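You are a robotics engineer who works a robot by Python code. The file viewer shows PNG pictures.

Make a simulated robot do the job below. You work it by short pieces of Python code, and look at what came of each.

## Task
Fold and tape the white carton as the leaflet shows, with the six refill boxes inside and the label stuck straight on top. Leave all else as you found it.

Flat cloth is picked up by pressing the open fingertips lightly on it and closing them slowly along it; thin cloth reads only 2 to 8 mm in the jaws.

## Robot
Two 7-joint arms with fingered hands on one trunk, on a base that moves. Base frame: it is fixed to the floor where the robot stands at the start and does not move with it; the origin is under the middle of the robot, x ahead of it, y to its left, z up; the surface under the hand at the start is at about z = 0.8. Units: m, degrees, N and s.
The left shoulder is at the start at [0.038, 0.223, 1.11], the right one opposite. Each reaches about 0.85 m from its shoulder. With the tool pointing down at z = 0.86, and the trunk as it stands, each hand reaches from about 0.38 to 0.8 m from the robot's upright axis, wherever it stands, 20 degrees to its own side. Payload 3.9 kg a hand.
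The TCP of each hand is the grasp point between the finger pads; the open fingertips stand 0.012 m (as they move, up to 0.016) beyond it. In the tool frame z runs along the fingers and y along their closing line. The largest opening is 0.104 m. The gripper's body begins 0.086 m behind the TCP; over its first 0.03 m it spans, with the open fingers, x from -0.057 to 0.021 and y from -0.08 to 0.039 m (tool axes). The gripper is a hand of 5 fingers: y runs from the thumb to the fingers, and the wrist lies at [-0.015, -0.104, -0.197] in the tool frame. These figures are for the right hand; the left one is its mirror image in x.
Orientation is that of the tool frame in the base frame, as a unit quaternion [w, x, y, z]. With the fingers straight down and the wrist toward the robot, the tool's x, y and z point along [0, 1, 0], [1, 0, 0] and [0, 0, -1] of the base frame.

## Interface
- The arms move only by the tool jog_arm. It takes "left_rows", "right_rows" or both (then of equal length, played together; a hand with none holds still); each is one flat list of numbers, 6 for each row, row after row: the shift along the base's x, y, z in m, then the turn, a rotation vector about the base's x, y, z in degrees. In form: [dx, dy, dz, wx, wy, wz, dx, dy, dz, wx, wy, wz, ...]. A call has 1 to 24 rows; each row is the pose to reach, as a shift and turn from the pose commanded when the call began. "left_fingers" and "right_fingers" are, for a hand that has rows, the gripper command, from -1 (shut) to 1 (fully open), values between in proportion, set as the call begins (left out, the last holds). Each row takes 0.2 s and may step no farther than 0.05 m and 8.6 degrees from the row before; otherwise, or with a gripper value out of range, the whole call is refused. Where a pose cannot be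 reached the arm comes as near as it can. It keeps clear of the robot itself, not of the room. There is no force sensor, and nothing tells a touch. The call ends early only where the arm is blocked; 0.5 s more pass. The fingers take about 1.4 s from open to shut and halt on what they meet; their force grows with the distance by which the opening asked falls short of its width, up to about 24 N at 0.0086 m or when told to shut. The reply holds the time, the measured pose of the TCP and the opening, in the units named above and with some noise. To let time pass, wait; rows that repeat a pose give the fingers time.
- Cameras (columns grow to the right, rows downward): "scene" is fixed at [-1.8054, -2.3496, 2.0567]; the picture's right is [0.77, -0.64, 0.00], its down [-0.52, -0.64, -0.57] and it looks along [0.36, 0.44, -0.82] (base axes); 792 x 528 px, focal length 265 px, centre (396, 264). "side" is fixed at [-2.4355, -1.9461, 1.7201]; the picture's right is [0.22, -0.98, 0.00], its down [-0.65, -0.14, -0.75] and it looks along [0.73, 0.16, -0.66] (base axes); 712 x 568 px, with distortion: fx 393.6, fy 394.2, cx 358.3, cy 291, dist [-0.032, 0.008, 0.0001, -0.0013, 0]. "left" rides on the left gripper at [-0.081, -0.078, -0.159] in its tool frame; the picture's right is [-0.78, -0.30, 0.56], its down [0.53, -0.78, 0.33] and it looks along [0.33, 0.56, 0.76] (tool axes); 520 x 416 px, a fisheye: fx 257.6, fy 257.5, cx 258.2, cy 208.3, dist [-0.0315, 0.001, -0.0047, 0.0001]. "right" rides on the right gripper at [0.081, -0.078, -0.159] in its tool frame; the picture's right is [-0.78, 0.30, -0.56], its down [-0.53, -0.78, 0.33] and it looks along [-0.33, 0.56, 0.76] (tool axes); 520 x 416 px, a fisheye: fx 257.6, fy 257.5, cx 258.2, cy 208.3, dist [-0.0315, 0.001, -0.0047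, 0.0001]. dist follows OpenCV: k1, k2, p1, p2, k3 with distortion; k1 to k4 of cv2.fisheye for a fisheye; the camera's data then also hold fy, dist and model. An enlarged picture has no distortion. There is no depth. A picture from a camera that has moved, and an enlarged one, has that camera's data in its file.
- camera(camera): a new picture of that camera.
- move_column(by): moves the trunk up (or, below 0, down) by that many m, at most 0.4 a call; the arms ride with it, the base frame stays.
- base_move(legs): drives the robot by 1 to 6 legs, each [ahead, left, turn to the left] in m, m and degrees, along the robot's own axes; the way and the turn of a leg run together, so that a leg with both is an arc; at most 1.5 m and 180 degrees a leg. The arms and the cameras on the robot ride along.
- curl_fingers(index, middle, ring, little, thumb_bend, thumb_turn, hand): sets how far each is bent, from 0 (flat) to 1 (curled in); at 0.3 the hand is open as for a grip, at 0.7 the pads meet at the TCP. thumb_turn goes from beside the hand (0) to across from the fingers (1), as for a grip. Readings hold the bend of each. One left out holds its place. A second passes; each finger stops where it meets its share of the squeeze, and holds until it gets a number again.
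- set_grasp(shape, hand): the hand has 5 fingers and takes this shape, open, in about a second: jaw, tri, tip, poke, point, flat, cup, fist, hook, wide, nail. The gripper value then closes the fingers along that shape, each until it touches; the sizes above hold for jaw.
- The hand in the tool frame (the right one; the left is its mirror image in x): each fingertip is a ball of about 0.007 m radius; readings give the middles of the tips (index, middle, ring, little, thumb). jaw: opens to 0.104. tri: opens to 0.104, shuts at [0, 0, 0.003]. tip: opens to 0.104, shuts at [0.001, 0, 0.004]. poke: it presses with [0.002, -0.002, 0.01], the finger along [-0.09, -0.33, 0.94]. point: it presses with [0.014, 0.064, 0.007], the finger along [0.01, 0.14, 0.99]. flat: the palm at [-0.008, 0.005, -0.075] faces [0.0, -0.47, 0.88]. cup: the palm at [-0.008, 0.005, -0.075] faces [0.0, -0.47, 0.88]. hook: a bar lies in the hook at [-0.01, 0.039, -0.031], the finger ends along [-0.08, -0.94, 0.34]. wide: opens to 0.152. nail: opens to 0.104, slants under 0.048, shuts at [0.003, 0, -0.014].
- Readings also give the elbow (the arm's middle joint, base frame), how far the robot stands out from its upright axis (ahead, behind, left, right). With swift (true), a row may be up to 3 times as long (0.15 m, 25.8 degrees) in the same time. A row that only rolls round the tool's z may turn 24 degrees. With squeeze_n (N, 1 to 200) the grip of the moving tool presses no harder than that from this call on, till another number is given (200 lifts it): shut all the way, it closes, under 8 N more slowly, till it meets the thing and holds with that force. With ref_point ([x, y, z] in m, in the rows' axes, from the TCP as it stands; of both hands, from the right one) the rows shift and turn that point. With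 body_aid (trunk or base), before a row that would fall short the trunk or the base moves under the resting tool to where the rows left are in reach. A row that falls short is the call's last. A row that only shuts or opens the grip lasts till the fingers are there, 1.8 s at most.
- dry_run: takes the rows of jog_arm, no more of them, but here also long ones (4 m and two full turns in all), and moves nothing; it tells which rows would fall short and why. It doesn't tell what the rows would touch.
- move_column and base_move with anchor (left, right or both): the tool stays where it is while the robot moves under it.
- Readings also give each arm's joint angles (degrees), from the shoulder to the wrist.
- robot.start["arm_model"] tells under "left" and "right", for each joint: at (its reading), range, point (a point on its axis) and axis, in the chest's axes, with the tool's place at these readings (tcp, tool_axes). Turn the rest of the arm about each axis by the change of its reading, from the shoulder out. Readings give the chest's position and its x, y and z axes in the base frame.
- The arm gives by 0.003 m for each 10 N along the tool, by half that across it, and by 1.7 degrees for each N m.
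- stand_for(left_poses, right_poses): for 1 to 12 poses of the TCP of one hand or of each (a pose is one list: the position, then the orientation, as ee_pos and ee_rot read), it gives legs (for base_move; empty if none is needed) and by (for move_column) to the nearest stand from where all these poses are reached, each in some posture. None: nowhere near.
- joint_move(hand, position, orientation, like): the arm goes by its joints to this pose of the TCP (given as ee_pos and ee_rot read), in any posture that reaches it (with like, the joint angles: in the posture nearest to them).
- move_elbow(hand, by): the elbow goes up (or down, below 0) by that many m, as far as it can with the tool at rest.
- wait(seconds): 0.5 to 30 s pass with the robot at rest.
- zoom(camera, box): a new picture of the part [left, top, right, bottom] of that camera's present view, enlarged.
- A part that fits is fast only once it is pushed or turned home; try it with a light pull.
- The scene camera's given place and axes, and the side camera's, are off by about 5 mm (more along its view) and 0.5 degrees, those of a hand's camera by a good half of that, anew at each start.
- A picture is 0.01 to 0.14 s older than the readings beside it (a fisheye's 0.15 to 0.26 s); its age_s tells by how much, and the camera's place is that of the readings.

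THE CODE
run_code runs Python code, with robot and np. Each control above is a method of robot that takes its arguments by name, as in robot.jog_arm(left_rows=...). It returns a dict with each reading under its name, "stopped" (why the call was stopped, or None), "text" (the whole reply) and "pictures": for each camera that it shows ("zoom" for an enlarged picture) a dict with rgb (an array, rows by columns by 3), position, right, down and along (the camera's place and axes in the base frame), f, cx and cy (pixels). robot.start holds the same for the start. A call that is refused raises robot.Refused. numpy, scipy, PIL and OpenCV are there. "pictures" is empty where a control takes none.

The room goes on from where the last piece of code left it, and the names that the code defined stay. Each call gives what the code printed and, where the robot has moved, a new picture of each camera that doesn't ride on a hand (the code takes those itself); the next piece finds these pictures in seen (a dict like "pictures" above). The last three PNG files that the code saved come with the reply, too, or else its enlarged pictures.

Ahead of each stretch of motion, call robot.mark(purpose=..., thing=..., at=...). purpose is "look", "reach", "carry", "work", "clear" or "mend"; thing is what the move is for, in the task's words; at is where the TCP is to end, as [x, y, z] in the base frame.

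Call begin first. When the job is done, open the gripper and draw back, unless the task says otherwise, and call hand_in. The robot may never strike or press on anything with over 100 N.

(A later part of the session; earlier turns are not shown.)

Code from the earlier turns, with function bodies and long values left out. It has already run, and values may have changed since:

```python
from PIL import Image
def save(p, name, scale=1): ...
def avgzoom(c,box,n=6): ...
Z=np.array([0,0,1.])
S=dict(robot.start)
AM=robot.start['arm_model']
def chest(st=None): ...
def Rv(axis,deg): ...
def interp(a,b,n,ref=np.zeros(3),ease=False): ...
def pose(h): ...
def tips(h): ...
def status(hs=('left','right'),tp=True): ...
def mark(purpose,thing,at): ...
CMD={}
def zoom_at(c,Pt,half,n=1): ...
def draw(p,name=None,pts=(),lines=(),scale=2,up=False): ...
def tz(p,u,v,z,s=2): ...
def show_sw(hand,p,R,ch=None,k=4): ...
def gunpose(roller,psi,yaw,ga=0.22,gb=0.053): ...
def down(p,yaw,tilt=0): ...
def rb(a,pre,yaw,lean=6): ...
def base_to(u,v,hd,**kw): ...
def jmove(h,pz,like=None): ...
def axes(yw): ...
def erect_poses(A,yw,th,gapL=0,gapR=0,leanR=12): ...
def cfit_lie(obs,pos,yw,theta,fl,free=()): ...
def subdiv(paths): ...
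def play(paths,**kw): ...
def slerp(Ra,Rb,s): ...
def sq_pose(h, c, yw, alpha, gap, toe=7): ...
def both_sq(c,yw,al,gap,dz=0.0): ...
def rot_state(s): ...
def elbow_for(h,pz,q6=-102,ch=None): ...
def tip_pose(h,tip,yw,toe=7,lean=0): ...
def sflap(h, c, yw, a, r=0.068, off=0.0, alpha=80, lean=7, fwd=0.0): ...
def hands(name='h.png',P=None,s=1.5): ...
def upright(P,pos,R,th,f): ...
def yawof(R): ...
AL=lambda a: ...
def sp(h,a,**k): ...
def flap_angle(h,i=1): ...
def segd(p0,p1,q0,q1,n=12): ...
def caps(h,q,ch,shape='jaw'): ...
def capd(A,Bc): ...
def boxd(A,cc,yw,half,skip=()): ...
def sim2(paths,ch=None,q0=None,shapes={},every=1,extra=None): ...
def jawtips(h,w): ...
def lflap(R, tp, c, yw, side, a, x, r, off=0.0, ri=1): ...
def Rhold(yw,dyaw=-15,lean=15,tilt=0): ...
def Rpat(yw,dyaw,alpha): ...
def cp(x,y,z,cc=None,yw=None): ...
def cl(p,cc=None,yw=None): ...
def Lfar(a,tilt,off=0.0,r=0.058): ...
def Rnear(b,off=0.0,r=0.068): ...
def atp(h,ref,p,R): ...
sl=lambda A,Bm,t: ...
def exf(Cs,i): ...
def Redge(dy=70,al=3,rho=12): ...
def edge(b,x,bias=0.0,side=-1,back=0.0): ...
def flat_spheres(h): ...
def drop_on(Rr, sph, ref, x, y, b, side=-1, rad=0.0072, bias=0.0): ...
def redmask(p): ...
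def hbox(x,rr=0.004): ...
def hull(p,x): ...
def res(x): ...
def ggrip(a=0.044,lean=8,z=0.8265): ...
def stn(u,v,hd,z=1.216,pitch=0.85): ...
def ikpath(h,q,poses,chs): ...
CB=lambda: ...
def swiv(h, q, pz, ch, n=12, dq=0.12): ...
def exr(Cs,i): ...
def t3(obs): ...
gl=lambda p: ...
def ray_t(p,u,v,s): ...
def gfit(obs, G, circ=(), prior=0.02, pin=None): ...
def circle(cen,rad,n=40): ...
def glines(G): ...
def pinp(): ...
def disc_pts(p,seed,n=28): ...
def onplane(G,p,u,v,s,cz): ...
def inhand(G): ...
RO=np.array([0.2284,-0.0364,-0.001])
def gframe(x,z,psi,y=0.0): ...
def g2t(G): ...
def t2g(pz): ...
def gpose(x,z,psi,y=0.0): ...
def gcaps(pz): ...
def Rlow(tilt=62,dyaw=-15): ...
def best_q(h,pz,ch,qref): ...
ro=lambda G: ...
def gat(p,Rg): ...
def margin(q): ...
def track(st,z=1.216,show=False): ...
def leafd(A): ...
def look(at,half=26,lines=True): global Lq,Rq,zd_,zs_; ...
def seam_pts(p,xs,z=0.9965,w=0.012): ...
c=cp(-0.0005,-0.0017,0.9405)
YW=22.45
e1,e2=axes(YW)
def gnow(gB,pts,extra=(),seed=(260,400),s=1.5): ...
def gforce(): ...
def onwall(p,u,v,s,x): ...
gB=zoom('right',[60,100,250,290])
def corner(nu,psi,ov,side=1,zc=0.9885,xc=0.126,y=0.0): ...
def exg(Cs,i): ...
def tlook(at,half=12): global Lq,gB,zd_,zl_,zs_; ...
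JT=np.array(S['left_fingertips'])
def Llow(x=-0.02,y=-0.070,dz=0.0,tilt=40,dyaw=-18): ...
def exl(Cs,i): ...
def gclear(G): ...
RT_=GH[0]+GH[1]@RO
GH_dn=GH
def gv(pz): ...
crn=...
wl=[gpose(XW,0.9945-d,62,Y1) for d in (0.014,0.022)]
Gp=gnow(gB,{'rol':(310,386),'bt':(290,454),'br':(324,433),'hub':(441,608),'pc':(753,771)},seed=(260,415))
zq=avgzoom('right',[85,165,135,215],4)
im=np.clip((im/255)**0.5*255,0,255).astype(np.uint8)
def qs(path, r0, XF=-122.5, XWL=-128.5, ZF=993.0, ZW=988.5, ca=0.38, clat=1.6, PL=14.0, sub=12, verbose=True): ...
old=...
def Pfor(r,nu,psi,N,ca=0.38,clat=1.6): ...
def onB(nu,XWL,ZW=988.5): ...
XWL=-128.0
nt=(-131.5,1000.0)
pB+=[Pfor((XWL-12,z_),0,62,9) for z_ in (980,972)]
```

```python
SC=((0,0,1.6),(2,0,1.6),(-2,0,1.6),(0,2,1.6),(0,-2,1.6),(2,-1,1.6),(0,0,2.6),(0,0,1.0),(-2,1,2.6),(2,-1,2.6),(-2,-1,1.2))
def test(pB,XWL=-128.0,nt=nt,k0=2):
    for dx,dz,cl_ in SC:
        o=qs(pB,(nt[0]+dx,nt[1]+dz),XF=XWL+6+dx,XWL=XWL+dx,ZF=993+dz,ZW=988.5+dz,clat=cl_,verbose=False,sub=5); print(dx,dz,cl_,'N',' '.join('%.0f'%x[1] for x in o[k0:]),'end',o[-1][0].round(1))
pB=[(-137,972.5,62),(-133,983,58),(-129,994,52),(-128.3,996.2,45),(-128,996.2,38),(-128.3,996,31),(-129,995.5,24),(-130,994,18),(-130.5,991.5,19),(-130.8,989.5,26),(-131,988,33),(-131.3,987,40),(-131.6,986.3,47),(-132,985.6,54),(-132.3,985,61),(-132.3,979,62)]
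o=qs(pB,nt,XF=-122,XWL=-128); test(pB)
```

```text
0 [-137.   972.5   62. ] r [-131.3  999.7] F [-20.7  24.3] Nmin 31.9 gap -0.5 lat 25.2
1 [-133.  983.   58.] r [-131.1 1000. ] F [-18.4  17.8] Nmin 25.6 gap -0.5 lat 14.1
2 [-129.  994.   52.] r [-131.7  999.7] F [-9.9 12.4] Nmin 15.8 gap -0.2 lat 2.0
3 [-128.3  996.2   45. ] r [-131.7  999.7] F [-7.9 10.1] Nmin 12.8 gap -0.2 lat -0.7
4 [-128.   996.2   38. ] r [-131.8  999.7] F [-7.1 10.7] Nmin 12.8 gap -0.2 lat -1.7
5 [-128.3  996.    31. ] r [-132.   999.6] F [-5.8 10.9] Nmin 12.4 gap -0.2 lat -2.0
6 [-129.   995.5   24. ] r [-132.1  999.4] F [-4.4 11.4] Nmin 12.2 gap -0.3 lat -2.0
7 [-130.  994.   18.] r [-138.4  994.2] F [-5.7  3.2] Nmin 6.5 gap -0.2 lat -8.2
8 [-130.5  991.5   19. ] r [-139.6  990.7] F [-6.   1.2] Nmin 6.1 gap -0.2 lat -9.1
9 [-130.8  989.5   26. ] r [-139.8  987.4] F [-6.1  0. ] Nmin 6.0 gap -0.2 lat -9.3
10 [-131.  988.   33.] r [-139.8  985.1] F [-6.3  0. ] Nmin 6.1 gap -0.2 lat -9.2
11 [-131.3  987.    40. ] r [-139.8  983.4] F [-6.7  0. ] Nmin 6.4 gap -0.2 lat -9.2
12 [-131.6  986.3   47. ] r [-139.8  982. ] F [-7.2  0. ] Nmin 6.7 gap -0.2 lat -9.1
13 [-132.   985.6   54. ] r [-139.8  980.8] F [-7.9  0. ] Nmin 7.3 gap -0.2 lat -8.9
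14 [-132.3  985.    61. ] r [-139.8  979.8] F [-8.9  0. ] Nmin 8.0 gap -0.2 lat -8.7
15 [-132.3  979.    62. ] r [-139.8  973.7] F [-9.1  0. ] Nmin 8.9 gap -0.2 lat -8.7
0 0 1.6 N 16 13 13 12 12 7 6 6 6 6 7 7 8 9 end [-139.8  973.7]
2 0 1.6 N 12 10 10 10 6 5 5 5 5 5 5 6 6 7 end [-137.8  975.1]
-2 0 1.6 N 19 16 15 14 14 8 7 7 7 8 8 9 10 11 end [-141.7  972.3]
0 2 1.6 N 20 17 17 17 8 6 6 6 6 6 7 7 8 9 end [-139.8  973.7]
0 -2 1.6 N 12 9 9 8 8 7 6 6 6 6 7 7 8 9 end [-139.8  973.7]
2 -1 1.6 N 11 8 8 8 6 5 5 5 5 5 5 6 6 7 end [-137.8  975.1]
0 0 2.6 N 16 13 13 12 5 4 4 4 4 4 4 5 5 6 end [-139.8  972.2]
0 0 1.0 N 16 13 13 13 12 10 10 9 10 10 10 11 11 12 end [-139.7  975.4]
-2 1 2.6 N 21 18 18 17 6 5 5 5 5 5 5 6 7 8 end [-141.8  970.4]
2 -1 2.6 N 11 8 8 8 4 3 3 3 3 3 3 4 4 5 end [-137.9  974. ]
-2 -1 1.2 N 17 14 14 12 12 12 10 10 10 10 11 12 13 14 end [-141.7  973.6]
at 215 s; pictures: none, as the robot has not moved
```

```python
pB=[(-137,972.5,62),(-133,983,58),(-129,994,52),(-128.3,996.2,45),(-128,996.2,38),(-128.3,996,31),(-129,995.5,24),(-130,994,18),(-130.3,993,22),(-130.6,992,29),(-131,990.8,36),(-131.3,989.6,43),(-131.6,988.4,50),(-131.8,987,56.5),(-131.8,985,62),(-131.8,981,62)]
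o=qs(pB,nt,XF=-122,XWL=-128); test(pB)
GH=GH_dn; RT_=GH[0]+GH[1]@RO
rows=[gpose(x/1000,z_/1000,ps,0.0) for x,z_,ps in pB[1:]]
sim2({'right':rows},every=2,extra=lambda Cs,i:(capd(Cs['left'],gcaps(rows[i])),'maxv %.3f'%max(max(a[0][1],a[1][1])+a[2] for a in Cs['right'].values())))
```

```text
0 [-137.   972.5   62. ] r [-131.3  999.7] F [-20.7  24.3] Nmin 31.9 gap -0.5 lat 25.2
1 [-133.  983.   58.] r [-131.1 1000. ] F [-18.4  17.8] Nmin 25.6 gap -0.5 lat 14.1
2 [-129.  994.   52.] r [-131.7  999.7] F [-9.9 12.4] Nmin 15.8 gap -0.2 lat 2.0
3 [-128.3  996.2   45. ] r [-131.7  999.7] F [-7.9 10.1] Nmin 12.8 gap -0.2 lat -0.7
4 [-128.   996.2   38. ] r [-131.8  999.7] F [-7.1 10.7] Nmin 12.8 gap -0.2 lat -1.7
5 [-128.3  996.    31. ] r [-132.   999.6] F [-5.8 10.9] Nmin 12.4 gap -0.2 lat -2.0
6 [-129.   995.5   24. ] r [-132.1  999.4] F [-4.4 11.4] Nmin 12.2 gap -0.3 lat -2.0
7 [-130.  994.   18.] r [-138.4  994.2] F [-5.7  3.2] Nmin 6.5 gap -0.2 lat -8.2
8 [-130.3  993.    22. ] r [-139.2  992.3] F [-6.2  2.1] Nmin 6.5 gap -0.2 lat -8.9
9 [-130.6  992.    29. ] r [-139.8  989.9] F [-6.5  0.7] Nmin 6.5 gap -0.2 lat -9.3
10 [-131.   990.8   36. ] r [-139.8  987.6] F [-6.6  0. ] Nmin 6.4 gap -0.2 lat -9.3
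11 [-131.3  989.6   43. ] r [-139.8  985.6] F [-7.  0.] Nmin 6.6 gap -0.2 lat -9.3
12 [-131.6  988.4   50. ] r [-139.8  983.8] F [-7.6  0. ] Nmin 7.0 gap -0.2 lat -9.2
13 [-131.8  987.    56.5] r [-139.8  981.8] F [-8.5  0. ] Nmin 7.7 gap -0.2 lat -9.2
14 [-131.8  985.    62. ] r [-139.8  979.3] F [-9.7  0. ] Nmin 8.6 gap -0.2 lat -9.3
15 [-131.8  981.    62. ] r [-139.8  975.3] F [-9.7  0. ] Nmin 9.7 gap -0.2 lat -9.3
0 0 1.6 N 16 13 13 12 12 7 7 7 6 7 7 8 9 10 end [-139.8  975.3]
2 0 1.6 N 12 10 10 10 6 5 5 5 5 5 5 6 7 7 end [-137.8  976.7]
-2 0 1.6 N 19 16 15 14 14 8 8 8 8 8 9 10 11 12 end [-141.7  973.9]
0 2 1.6 N 20 17 17 17 8 6 6 6 6 7 7 8 9 10 end [-139.8  975.3]
0 -2 1.6 N 12 9 9 8 8 7 7 7 7 7 7 8 9 10 end [-139.8  975.3]
2 -1 1.6 N 11 8 8 8 6 5 5 5 5 5 5 6 7 7 end [-137.8  976.7]
0 0 2.6 N 16 13 13 12 5 4 4 4 4 4 5 5 6 7 end [-139.8  973.8]
0 0 1.0 N 16 13 13 13 12 10 10 10 10 10 11 11 12 13 end [-139.7  977.1]
-2 1 2.6 N 21 18 18 17 6 5 5 5 5 5 6 6 7 8 end [-141.8  972. ]
2 -1 2.6 N 11 8 8 8 4 3 3 3 3 3 4 4 5 5 end [-137.9  975.5]
-2 -1 1.2 N 17 14 14 12 12 12 11 11 10 11 11 12 13 15 end [-141.6  975.3]
0 r [ 102  -13  -97   60   71 -107  -29] e0.000 el[0.35 0.12 1.27]  | 0.114 cam-upper ((np.float64(0.087), 'fing', 'neck'), 'maxv 0.443')
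2 r [ 106    1  -89   80   72 -105  -19] e0.000 el[0.41 0.07 1.3 ]  | 0.128 cam-upper ((np.float64(0.079), 'fing', 'neck'), 'maxv 0.406')
4 r [ 107   15  -83   97   72 -101  -11] e0.000 el[0.47 0.01 1.31]  | 0.136 cam-upper ((np.float64(0.07), 'palm', 'roll'), 'maxv 0.361')
6 r [105  28 -77 111  71 -95  -5] e0.000 el[ 0.5  -0.06  1.29]  | 0.139 cam-upper ((np.float64(0.057), 'palm', 'roll'), 'maxv 0.314')
8 r [ 106   17  -82   99   72 -100   -9] e0.000 el[ 0.47 -0.    1.3 ]  | 0.136 cam-upper ((np.float64(0.067), 'palm', 'roll'), 'maxv 0.356')
10 r [ 106    2  -89   82   72 -104  -18] e0.000 el[0.42 0.06 1.3 ]  | 0.129 cam-upper ((np.float64(0.081), 'fing', 'neck'), 'maxv 0.402')
12 r [ 103  -12  -96   63   72 -107  -28] e0.000 el[0.36 0.11 1.28]  | 0.117 cam-upper ((np.float64(0.085), 'fing', 'neck'), 'maxv 0.439')
14 r [ 101  -18 -100   53   71 -107  -33] e0.000 el[0.33 0.13 1.27]  | 0.108 cam-upper ((np.float64(0.087), 'fing', 'neck'), 'maxv 0.458')
at 215 s; pictures: none, as the robot has not moved
```

```python
mark('mend','free the roller from the step at the left edge',rows[7][0])
r=play({'right':rows[:8]}); print(r['stopped']); gforce(); status(tp=False)
print('left dev',(pose('left')[0]-CMD['left'][0]).round(4))
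tlook(cp(-0.08,0,0.99),14)
```

```text
None
dev carton mm [-3.8  0.6 -0. ] rot [-0.34  0.01  0.07] roller cmd [-0.1303  0.      0.993 ] meas [-0.1341 -0.0005  0.993 ]
left tcp [0.3774 0.0762 0.9796] q [ 53   8 -96 125 -22 -78  75] elbow [0.053 0.347 1.009] bend [0.48, 0.49, 0.48, 0.49, 0.5, 1.0] w 0.0559
right tcp [0.4193 0.2607 1.1776] q [109  23 -82 106  74 -95  -5] elbow [ 0.491 -0.036  1.31 ] bend [0.7, 0.71, 0.73, 0.78, 0.7, 1.0] w 0.0178
t 217.2 robot [ 0.04  -0.023] 44.9 chest [ 0.02  -0.037  1.213] pitch 1.0 [-0.33, 0.062]
left dev [-0.0016  0.0029  0.0039]
at 217 s; pictures: scene, side, h.png, z2.png, z.png
```

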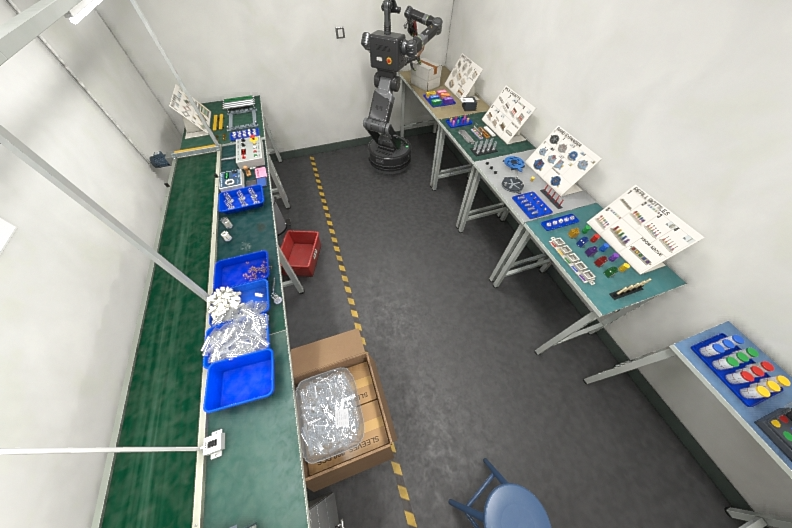

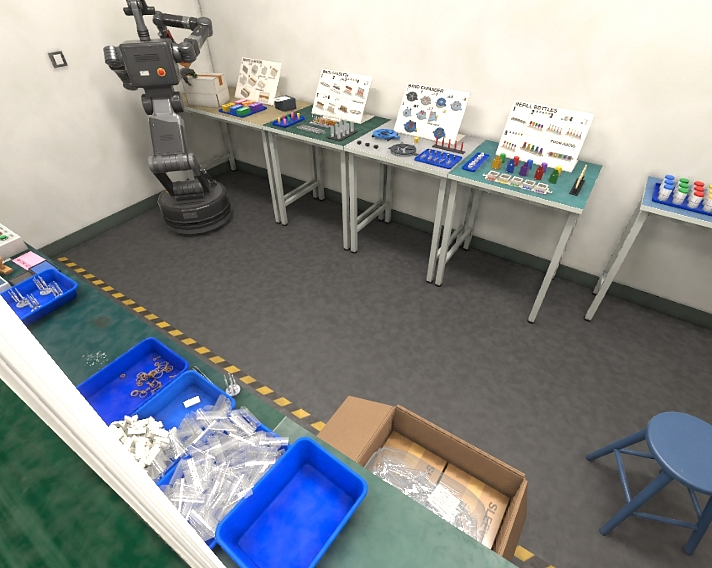

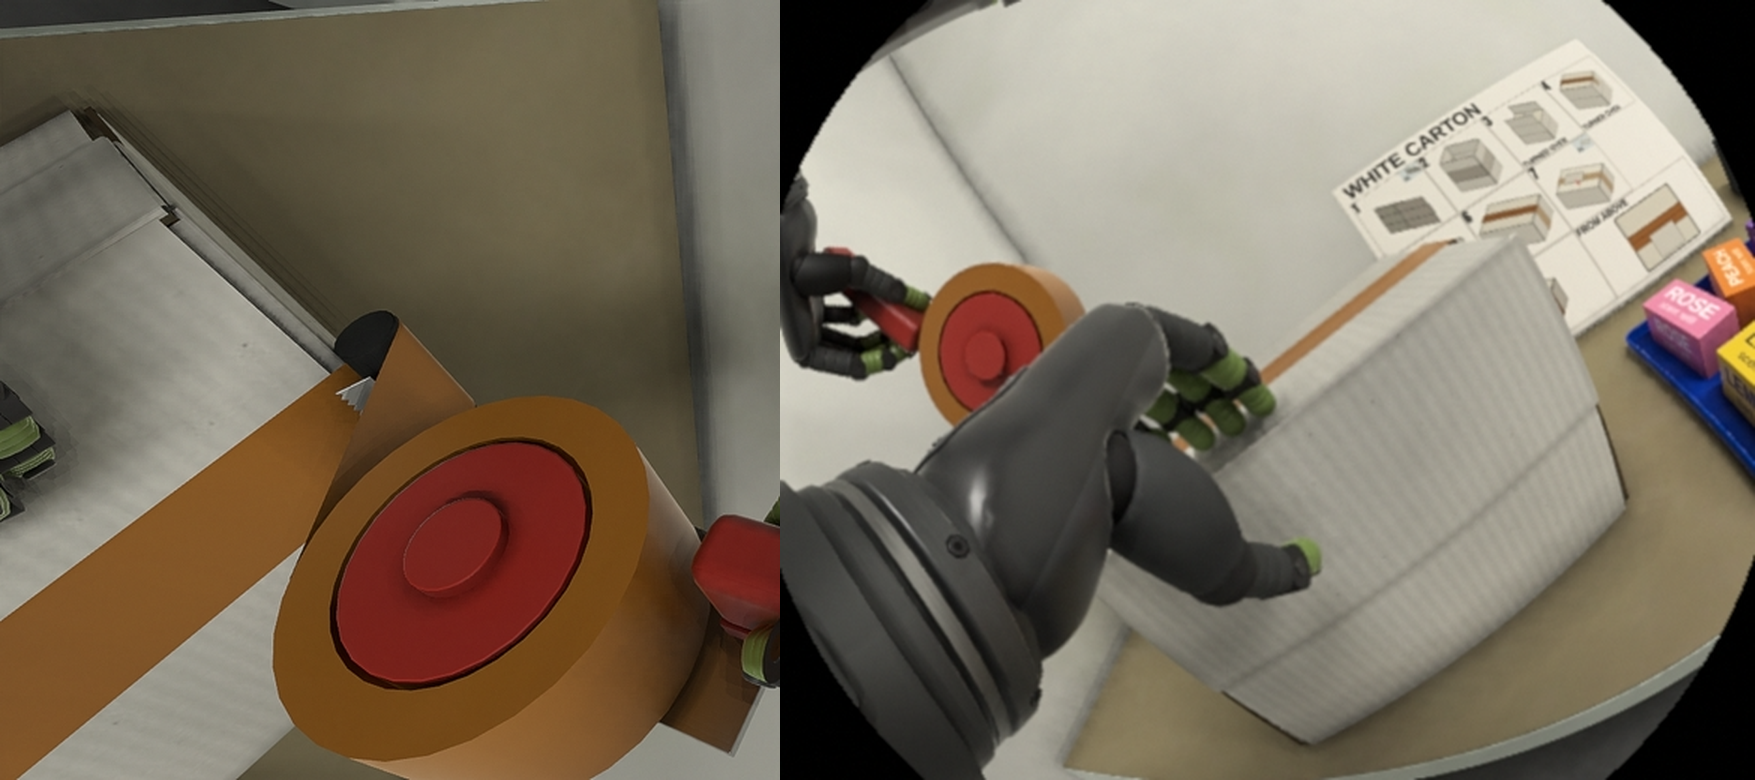

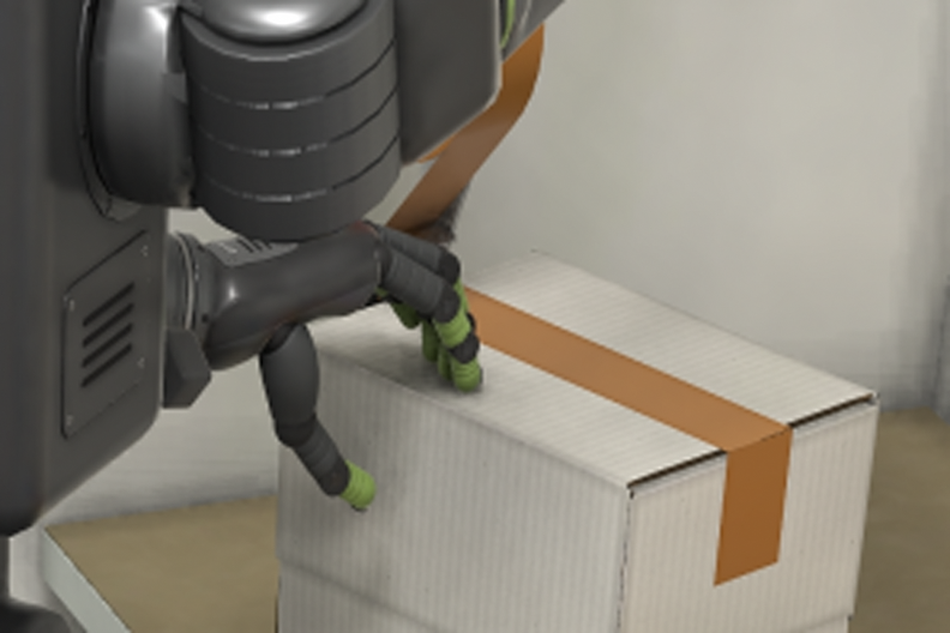

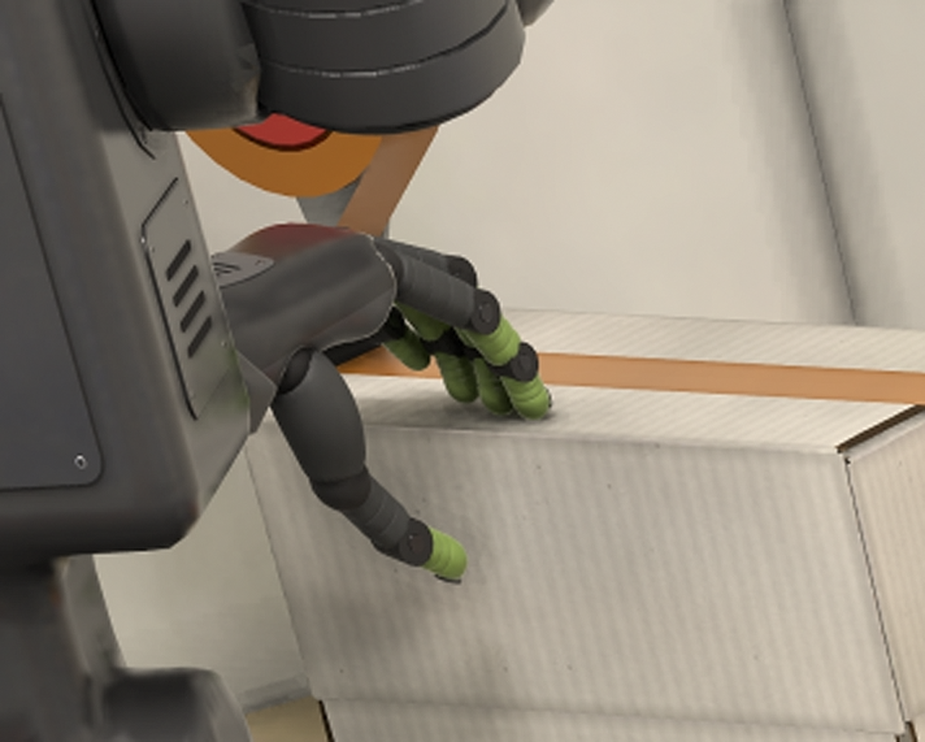

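```python
Gp=gnow(gB,{'rol':(366,336),'bt':(337,396),'br':(370,377),'hub':(452,545),'pc':(733,753)},seed=(260,380))
for nm,(u,v),zz in (('near flap corner',(160,220),0.993),('wall top near',(176,208),0.988)):
    print(nm,cl(tz(gB,u,v,zz,1.5)).round(4))
zq=avgzoom('right',[98,160,143,205],4)
im=np.asarray(zq['rgb']).astype(float); im=np.clip((im/255)**0.5*255,0,255).astype(np.uint8)
Image.fromarray(im).resize((900,900),Image.LANCZOS).save('a.png')
```

```text
res [0.1 0.8 0.4 0.6 0.6] [ 0.2  0.1  0.1  0.4  0.2  0.4  0.3 -0.2 -0.2 -0.1  0.3  0.4  0.2  0.2 -0.5 -0.3 -0.1]
turn in hand [ 1.2 -0.2 -2.2] roller [-0.1365  0.0011  0.9934] axes [[0.338, -0.009, -0.941], [0.941, -0.017, 0.338], [-0.019, -1.0, 0.002]]
near flap corner [-0.1205 -0.0874  0.993 ]
wall top near [-0.1257 -0.0863  0.988 ]
at 217 s; pictures: a.png
```

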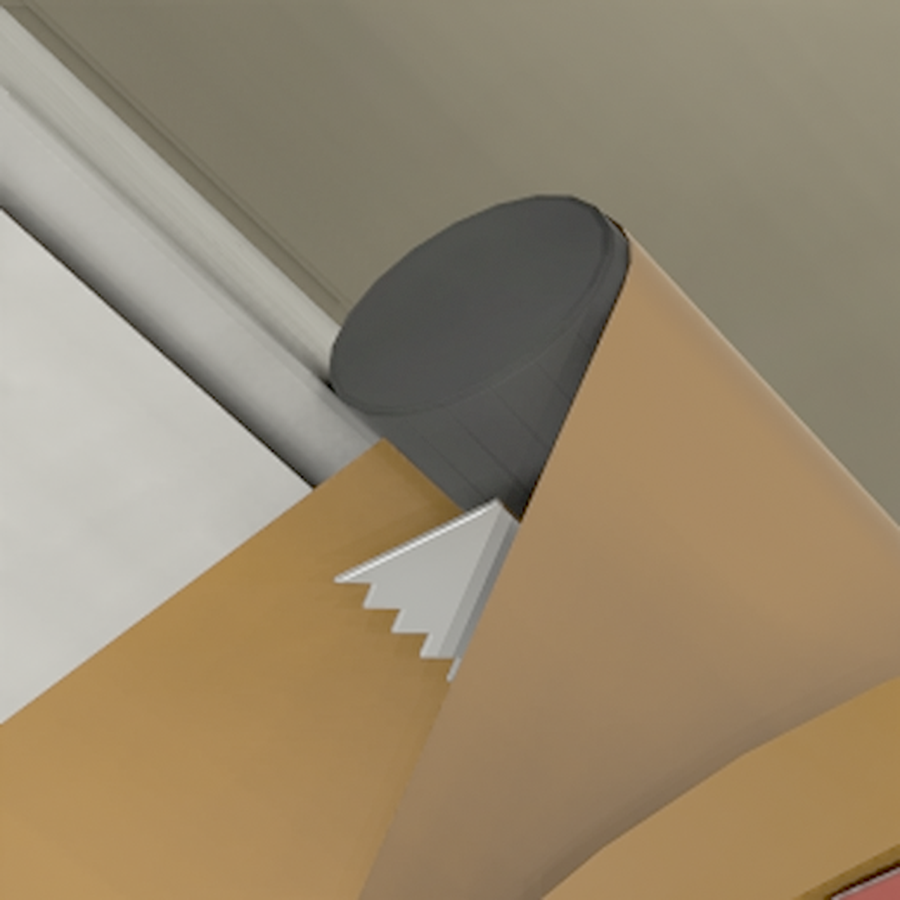

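```python
GH=inhand(Gp); RT_=GH[0]+GH[1]@RO; GH_dn2=GH
pC=[(-131.5,992,26),(-130.8,990,33),(-130.2,988,40),(-129.8,986.3,47),(-129.5,984.5,54),(-129.5,982.5,60),(-129.5,979,61)]
rows=[gpose(x/1000,z_/1000,ps,0.001) for x,z_,ps in pC]
sim2({'right':rows},every=3,extra=lambda Cs,i:(capd(Cs['left'],gcaps(rows[i])),'maxv %.3f'%max(max(a[0][1],a[1][1])+a[2] for a in Cs['right'].values())))
mark('work','tape down the left end wall',rows[-1][0])
r=play({'right':rows}); print(r['stopped']); gforce(); status(tp=False)
print('left dev',(pose('left')[0]-CMD['left'][0]).round(4))
tlook(cp(-0.08,0,0.99),14)
```

```text
0 r [109  18 -85 100  74 -97  -9] e0.000 el[ 0.48 -0.01  1.31]  | 0.135 cam-upper ((np.float64(0.063), 'palm', 'roll'), 'maxv 0.350')
3 r [ 107   -3  -94   75   76 -104  -22] e0.000 el[0.4  0.08 1.3 ]  | 0.124 cam-upper ((np.float64(0.08), 'fing', 'neck'), 'maxv 0.416')
6 r [ 102  -18 -103   53   74 -106  -34] e0.000 el[0.33 0.13 1.27]  | 0.107 cam-upper ((np.float64(0.084), 'fing', 'neck'), 'maxv 0.458')
None
dev carton mm [-3.8  0.2  1.7] rot [-0.12  0.76 -0.25] roller cmd [-0.1295  0.001   0.979 ] meas [-0.1348  0.0003  0.9787]
left tcp [0.3776 0.076  0.9795] q [ 53   8 -97 125 -22 -78  75] elbow [0.053 0.348 1.015] bend [0.48, 0.48, 0.48, 0.49, 0.5, 1.0] w 0.0563
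right tcp [0.3769 0.3603 1.0923] q [ 100  -18  -98   53   70 -108  -34] elbow [0.335 0.13  1.261] bend [0.7, 0.71, 0.73, 0.78, 0.7, 1.0] w 0.0185
t 219.1 robot [ 0.04  -0.023] 45.0 chest [ 0.02  -0.035  1.214] pitch 1.0 [-0.33, 0.062]
left dev [-0.0014  0.0028  0.0038]
at 219 s; pictures: scene, side, h.png, z2.png, z.png
```

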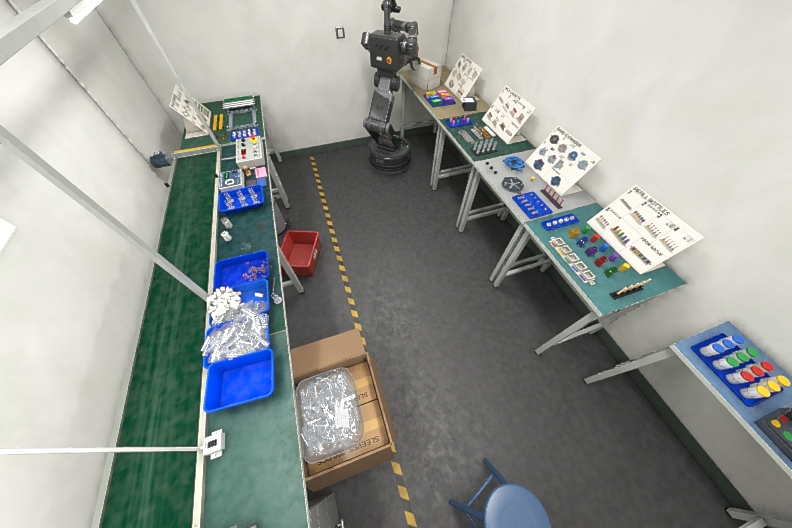

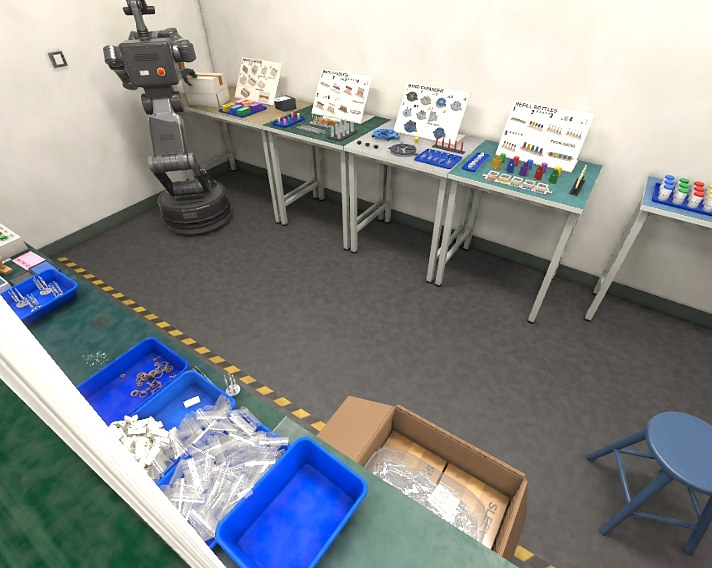

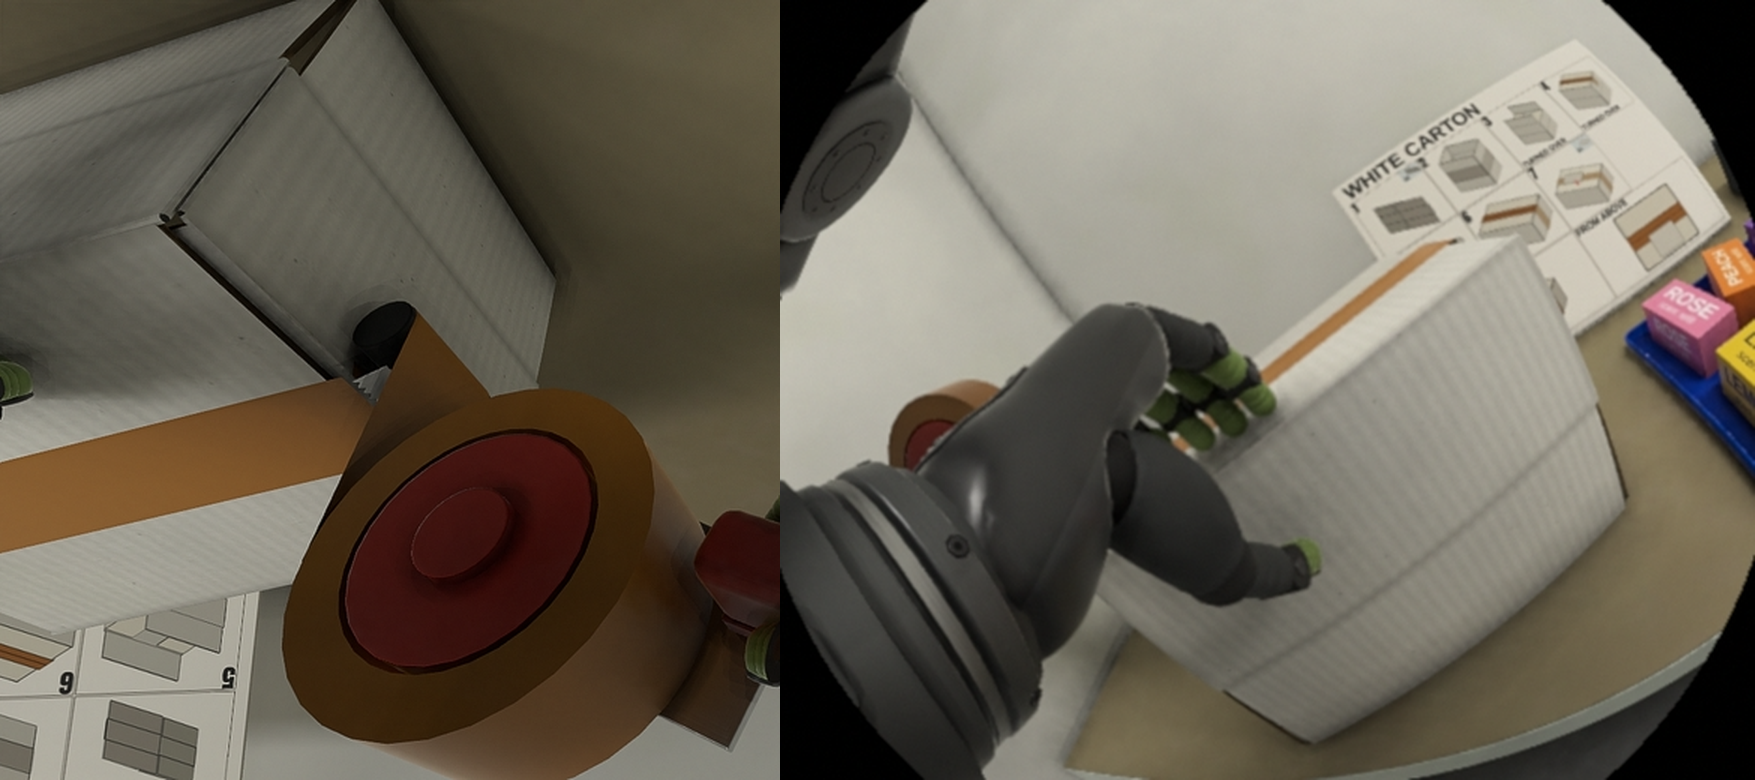

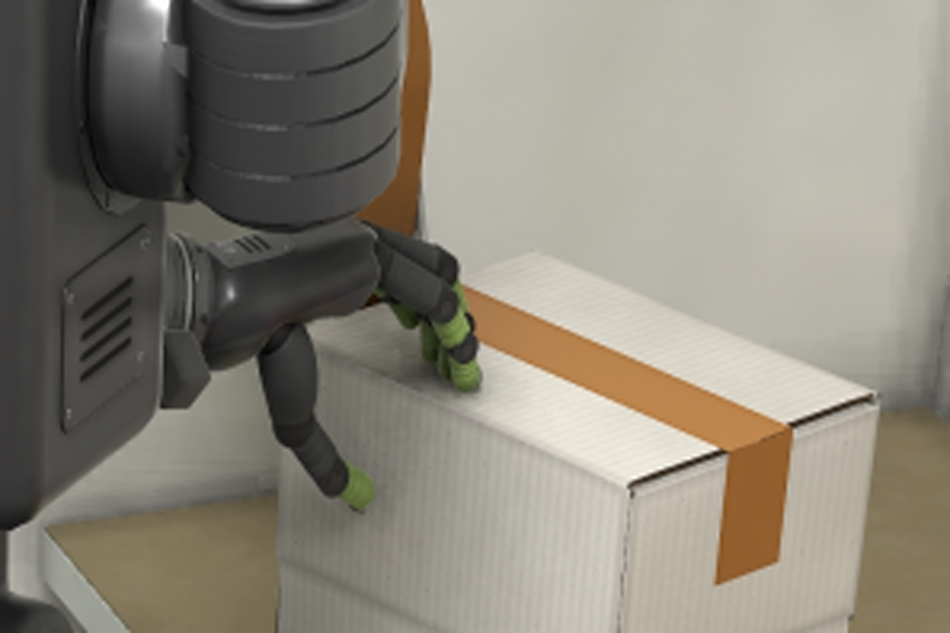

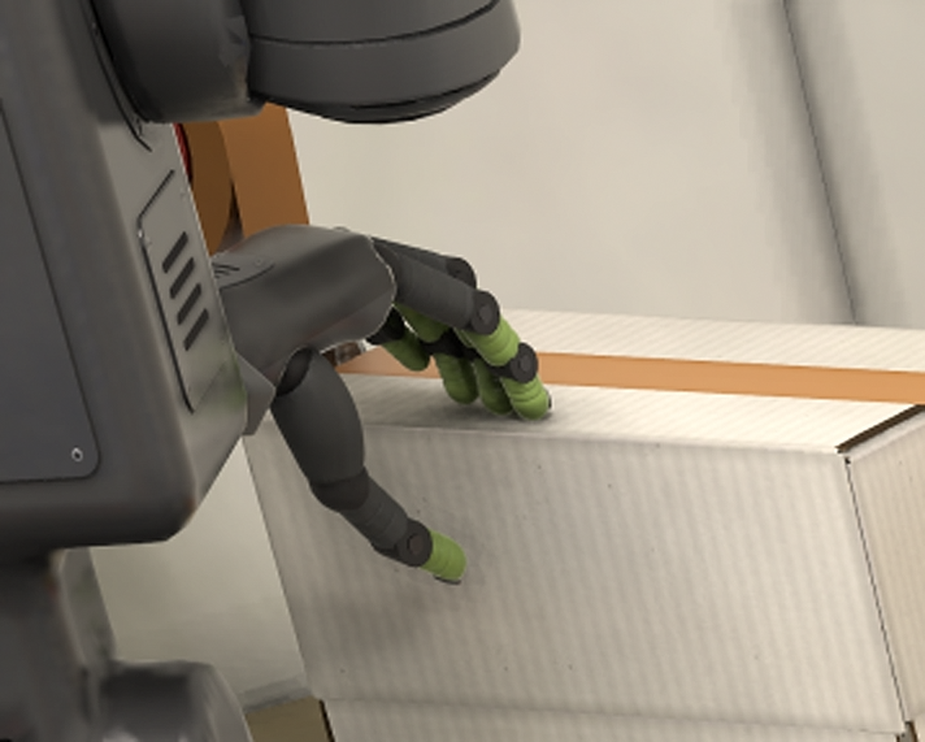

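```python
Gp=gnow(gB,{'rol':(383,326),'bt':(353,385),'br':(387,367),'hub':(461,535),'pc':(731,750)},seed=(265,375))
for nm,(u,v),zz in (('near flap corner',(159,228),0.993),('wall top near',(186,213),0.988)):
    print(nm,cl(tz(gB,u,v,zz,1.5)).round(4))
zq=avgzoom('right',[100,157,145,202],4)
im=np.asarray(zq['rgb']).astype(float); im=np.clip((im/255)**0.5*255,0,255).astype(np.uint8)
Image.fromarray(im).resize((900,900),Image.LANCZOS).save('a.png')
zq=zoom_at('right',t2g(pose('right'))[0],90,2); save(zq,'b.png',1.5)
```

```text
res [0.8 0.4 0.5 1.6 0.8] [ 0.2 -0.3 -0.2  0.2  0.1  0.  -0.2 -0.1 -0.5 -0.3 -0.5 -0.2 -0.3 -0.3 -0.2 -0.5 -0. ]
turn in hand [-0.   1.1 -1.8] roller [-0.1395  0.0045  0.9703] axes [[0.852, 0.015, -0.523], [0.523, 0.0, 0.852], [0.013, -1.0, -0.008]]
near flap corner [-0.1245 -0.0866  0.993 ]
wall top near [-0.1307 -0.0863  0.988 ]
at 219 s; pictures: a.png, b.png
```

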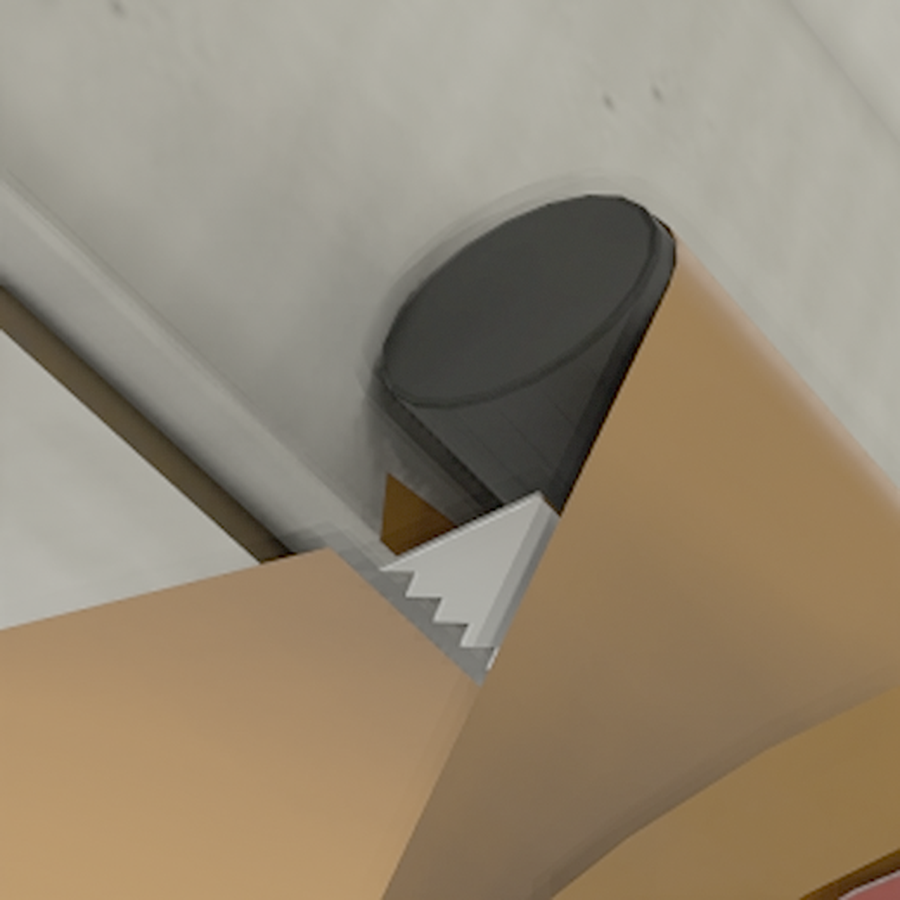

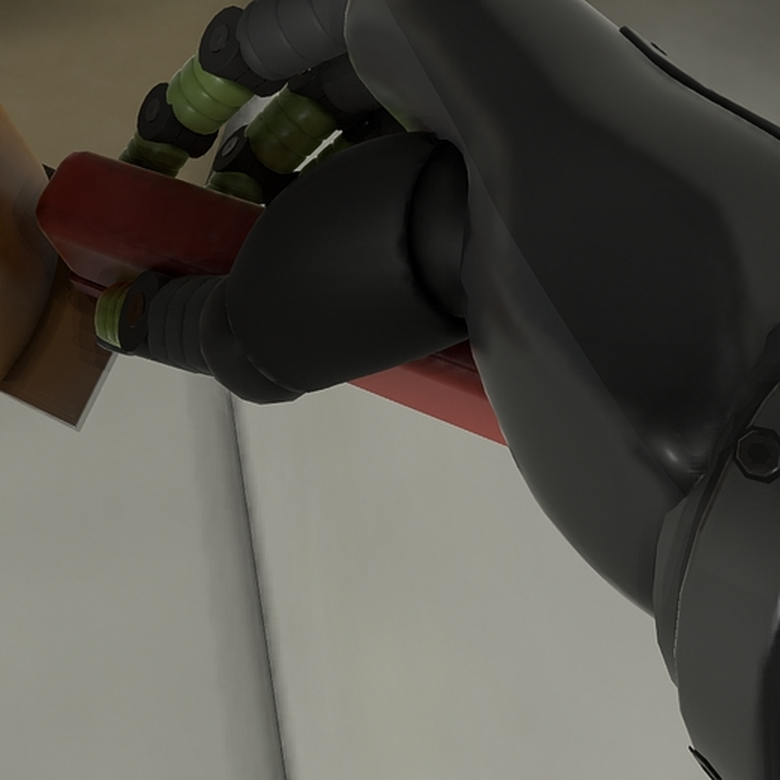

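```python
GH=inhand(Gp); RT_=GH[0]+GH[1]@RO
tp=(tips('right')-Gp[0])@Gp[1]; print('tips in gun frame (a,b,c)\n',tp.round(4))
p,Rr=pose('right'); print('TCP in gun',((p-Gp[0])@Gp[1]).round(4),'tool axes in gun\n',(Gp[1].T@Rr).round(2))
for nm,v in (('palm',[-0.008,0.005,-0.075]),('wrist',[-0.015,-0.104,-0.197])): print(nm,((p+Rr@np.array(v)-Gp[0])@Gp[1]).round(3))
zq=avgzoom('left',[0,170,110,280],3); save(zq,'a.png',1.6)
print(gforce())
```

```text
tips in gun frame (a,b,c)
 [[ 0.0497 -0.0167 -0.0006]
 [ 0.0336 -0.0176 -0.0167]
 [ 0.0198 -0.0121 -0.0227]
 [-0.0011 -0.005  -0.0223]
 [ 0.0397  0.0131 -0.0091]]
TCP in gun [ 0.0404 -0.0087 -0.0055] tool axes in gun
 [[ 0.63  0.16  0.76]
 [ 0.07 -0.99  0.15]
 [ 0.77 -0.04 -0.64]]
palm [-0.021 -0.025  0.036]
wrist [-0.135  0.064  0.112]
dev carton mm [-3.8  0.2  1.7] rot [-0.12  0.76 -0.25] roller cmd [-0.1341  0.0052  0.9706] meas [-0.1395  0.0045  0.9703]
None
at 219 s; pictures: a.png
```

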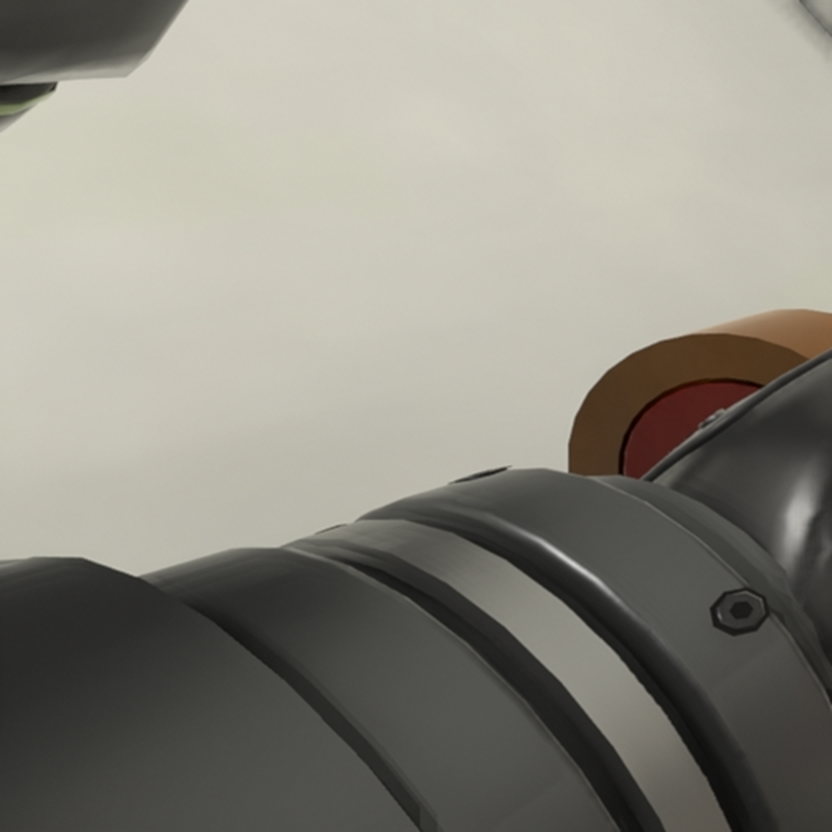

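```python
c=c+0.005*e1+0.003*e2
RC=np.array([0.1242,0.025,0.0])
def lgrip(gam=-20,cz=0.006,pitch=0):
    # left tool in the gun frame
    z_=np.array([0,0,-1.]); y_=Rv(Z,gam)@np.array([0,-1.,0]); Rt=np.array([np.cross(y_,z_),y_,z_]).T@Rv([0,1,0],pitch)
    return RC+[0,0,cz]-Rt@np.array([0.003,0,0]),Rt
def g2l(G,LG): return G[0]+G[1]@LG[0],G[1]@LG[1]
def Rend(x=0.083,y=0.0,dz=0.0,tilt=40,dyaw=90):
    Rr=Rv(Z,dyaw)@down([0,0,0],YW,tilt)[1]; return atp('right',JT[1]*[-1,1,1],cp(x,y,0.993+0.008+dz),Rr)
ch=chest()
for gam in (0,-20,-40):
  LG=lgrip(gam); print('gamma',gam)
  for psi in (10,25,40):
    G=gframe(-0.10,1.005,psi,0); qr,e=ikpath('right',S['right_joint angles'],interp(CMD['right'],g2t(G),8),[ch]*8)
    tgt=g2l(G,LG); ql,e2_=ikpath('left',S['left_joint angles'],interp(CMD['left'],tgt,10),[ch]*10)
    Cl,Cr=caps('left',ql,ch),caps('right',qr,ch); print(psi,np.round(ql).astype(int),'e%.3f'%e2_,'elbow',Cl['elbow'][0].round(2),'wrist',Cl['wrist'][0].round(2),capd(Cl,Cr))
  for psi,zz in ((60,0.985),(75,0.985),(75,0.93)):
    tgt2=g2l(gframe(-0.144,zz,psi,0),LG); ql,e2_=ikpath('left',ql,interp(tgt,tgt2,6),[ch]*6); tgt=tgt2
    Cl=caps('left',ql,ch); print('wall',psi,zz,np.round(ql).astype(int),'e%.3f'%e2_,'elbow',Cl['elbow'][0].round(2),'wrist',Cl['wrist'][0].round(2),boxd(Cl,cp(0,0,0.897),YW,np.array([0.132,0.093,0.097])))
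print(AM['left']['range'])
```

```text
gamma 0
10 [  41  -23  -77   91  -56 -110  160] e0.017 elbow [0.13 0.18 0.99] wrist [ 0.32 -0.02  1.11] (np.float64(0.055), 'cam', 'cam')
25 [  38  -23  -69   99  -52 -109  164] e0.005 elbow [0.12 0.18 0.98] wrist [0.3  0.   1.16] (np.float64(0.047), 'fore', 'upper')
40 [  32  -23  -60  106  -48 -106  167] e0.001 elbow [0.11 0.16 0.97] wrist [0.28 0.04 1.18] (np.float64(0.034), 'fore', 'upper')
wall 60 0.985 [ 25 -16 -45 119 -33 -99 171] e0.000 elbow [0.06 0.17 0.93] wrist [0.24 0.14 1.17] (0.062, 'palm')
wall 75 0.985 [ 19 -18 -34 122 -24 -94 172] e0.000 elbow [0.05 0.15 0.93] wrist [0.22 0.19 1.17] (0.066, 'palm')
wall 75 0.93 [ 10 -17 -33 120 -25 -83 172] e0.000 elbow [0.01 0.12 0.91] wrist [0.22 0.19 1.11] (0.047, 'palm')
gamma -20
10 [ 33 -23 -76  90 -72 -99 144] e0.001 elbow [0.11 0.16 0.97] wrist [ 0.31 -0.03  1.09] (np.float64(0.063), 'fing', 'fing')
25 [ 30 -23 -69  97 -68 -99 148] e0.000 elbow [0.1  0.15 0.96] wrist [ 0.3  -0.    1.12] (np.float64(0.063), 'fing', 'fing')
40 [ 27 -23 -62 103 -63 -98 153] e0.000 elbow [0.09 0.14 0.95] wrist [0.29 0.03 1.15] (np.float64(0.045), 'fore', 'upper')
wall 60 0.985 [ 21 -16 -49 116 -49 -92 158] e0.000 elbow [0.05 0.16 0.93] wrist [0.25 0.12 1.15] (0.068, 'palm')
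wall 75 0.985 [ 17 -17 -40 120 -38 -90 162] e0.000 elbow [0.04 0.14 0.92] wrist [0.24 0.16 1.15] (0.072, 'palm')
wall 75 0.93 [ 12 -12 -41 117 -38 -82 168] e0.000 elbow [-0.    0.14  0.9 ] wrist [0.24 0.16 1.09] (0.042, 'palm')
gamma -40
10 [ 37 -18 -81  90 -76 -96 132] e0.000 elbow [0.1  0.2  0.97] wrist [ 0.31 -0.01  1.06] (np.float64(0.052), 'fing', 'fing')
25 [ 34 -18 -75  96 -72 -97 138] e0.000 elbow [0.1  0.19 0.96] wrist [0.3  0.   1.09] (np.float64(0.052), 'fing', 'fing')
40 [ 31 -17 -68 101 -68 -97 144] e0.000 elbow [0.08 0.18 0.95] wrist [0.29 0.03 1.11] (np.float64(0.047), 'cam', 'upper')
wall 60 0.985 [ 25 -10 -57 113 -56 -92 154] e0.000 elbow [0.04 0.2  0.93] wrist [0.26 0.11 1.11] (0.064, 'palm')
wall 75 0.985 [ 21  -9 -49 116 -47 -90 159] e0.000 elbow [0.03 0.19 0.92] wrist [0.24 0.14 1.12] (0.068, 'palm')
wall 75 0.93 [ 17  -5 -51 112 -49 -84 167] e0.000 elbow [-0.01  0.19  0.9 ] wrist [0.24 0.14 1.07] (0.029, 'wrist')
[[-66.0, 170.0], [-23.0, 147.0], [-147.0, 147.0], [2.0, 144.0], [-164.0, 164.0], [-115.0, 115.0], [-172.0, 172.0]]
at 219 s; pictures: none, as the robot has not moved
```

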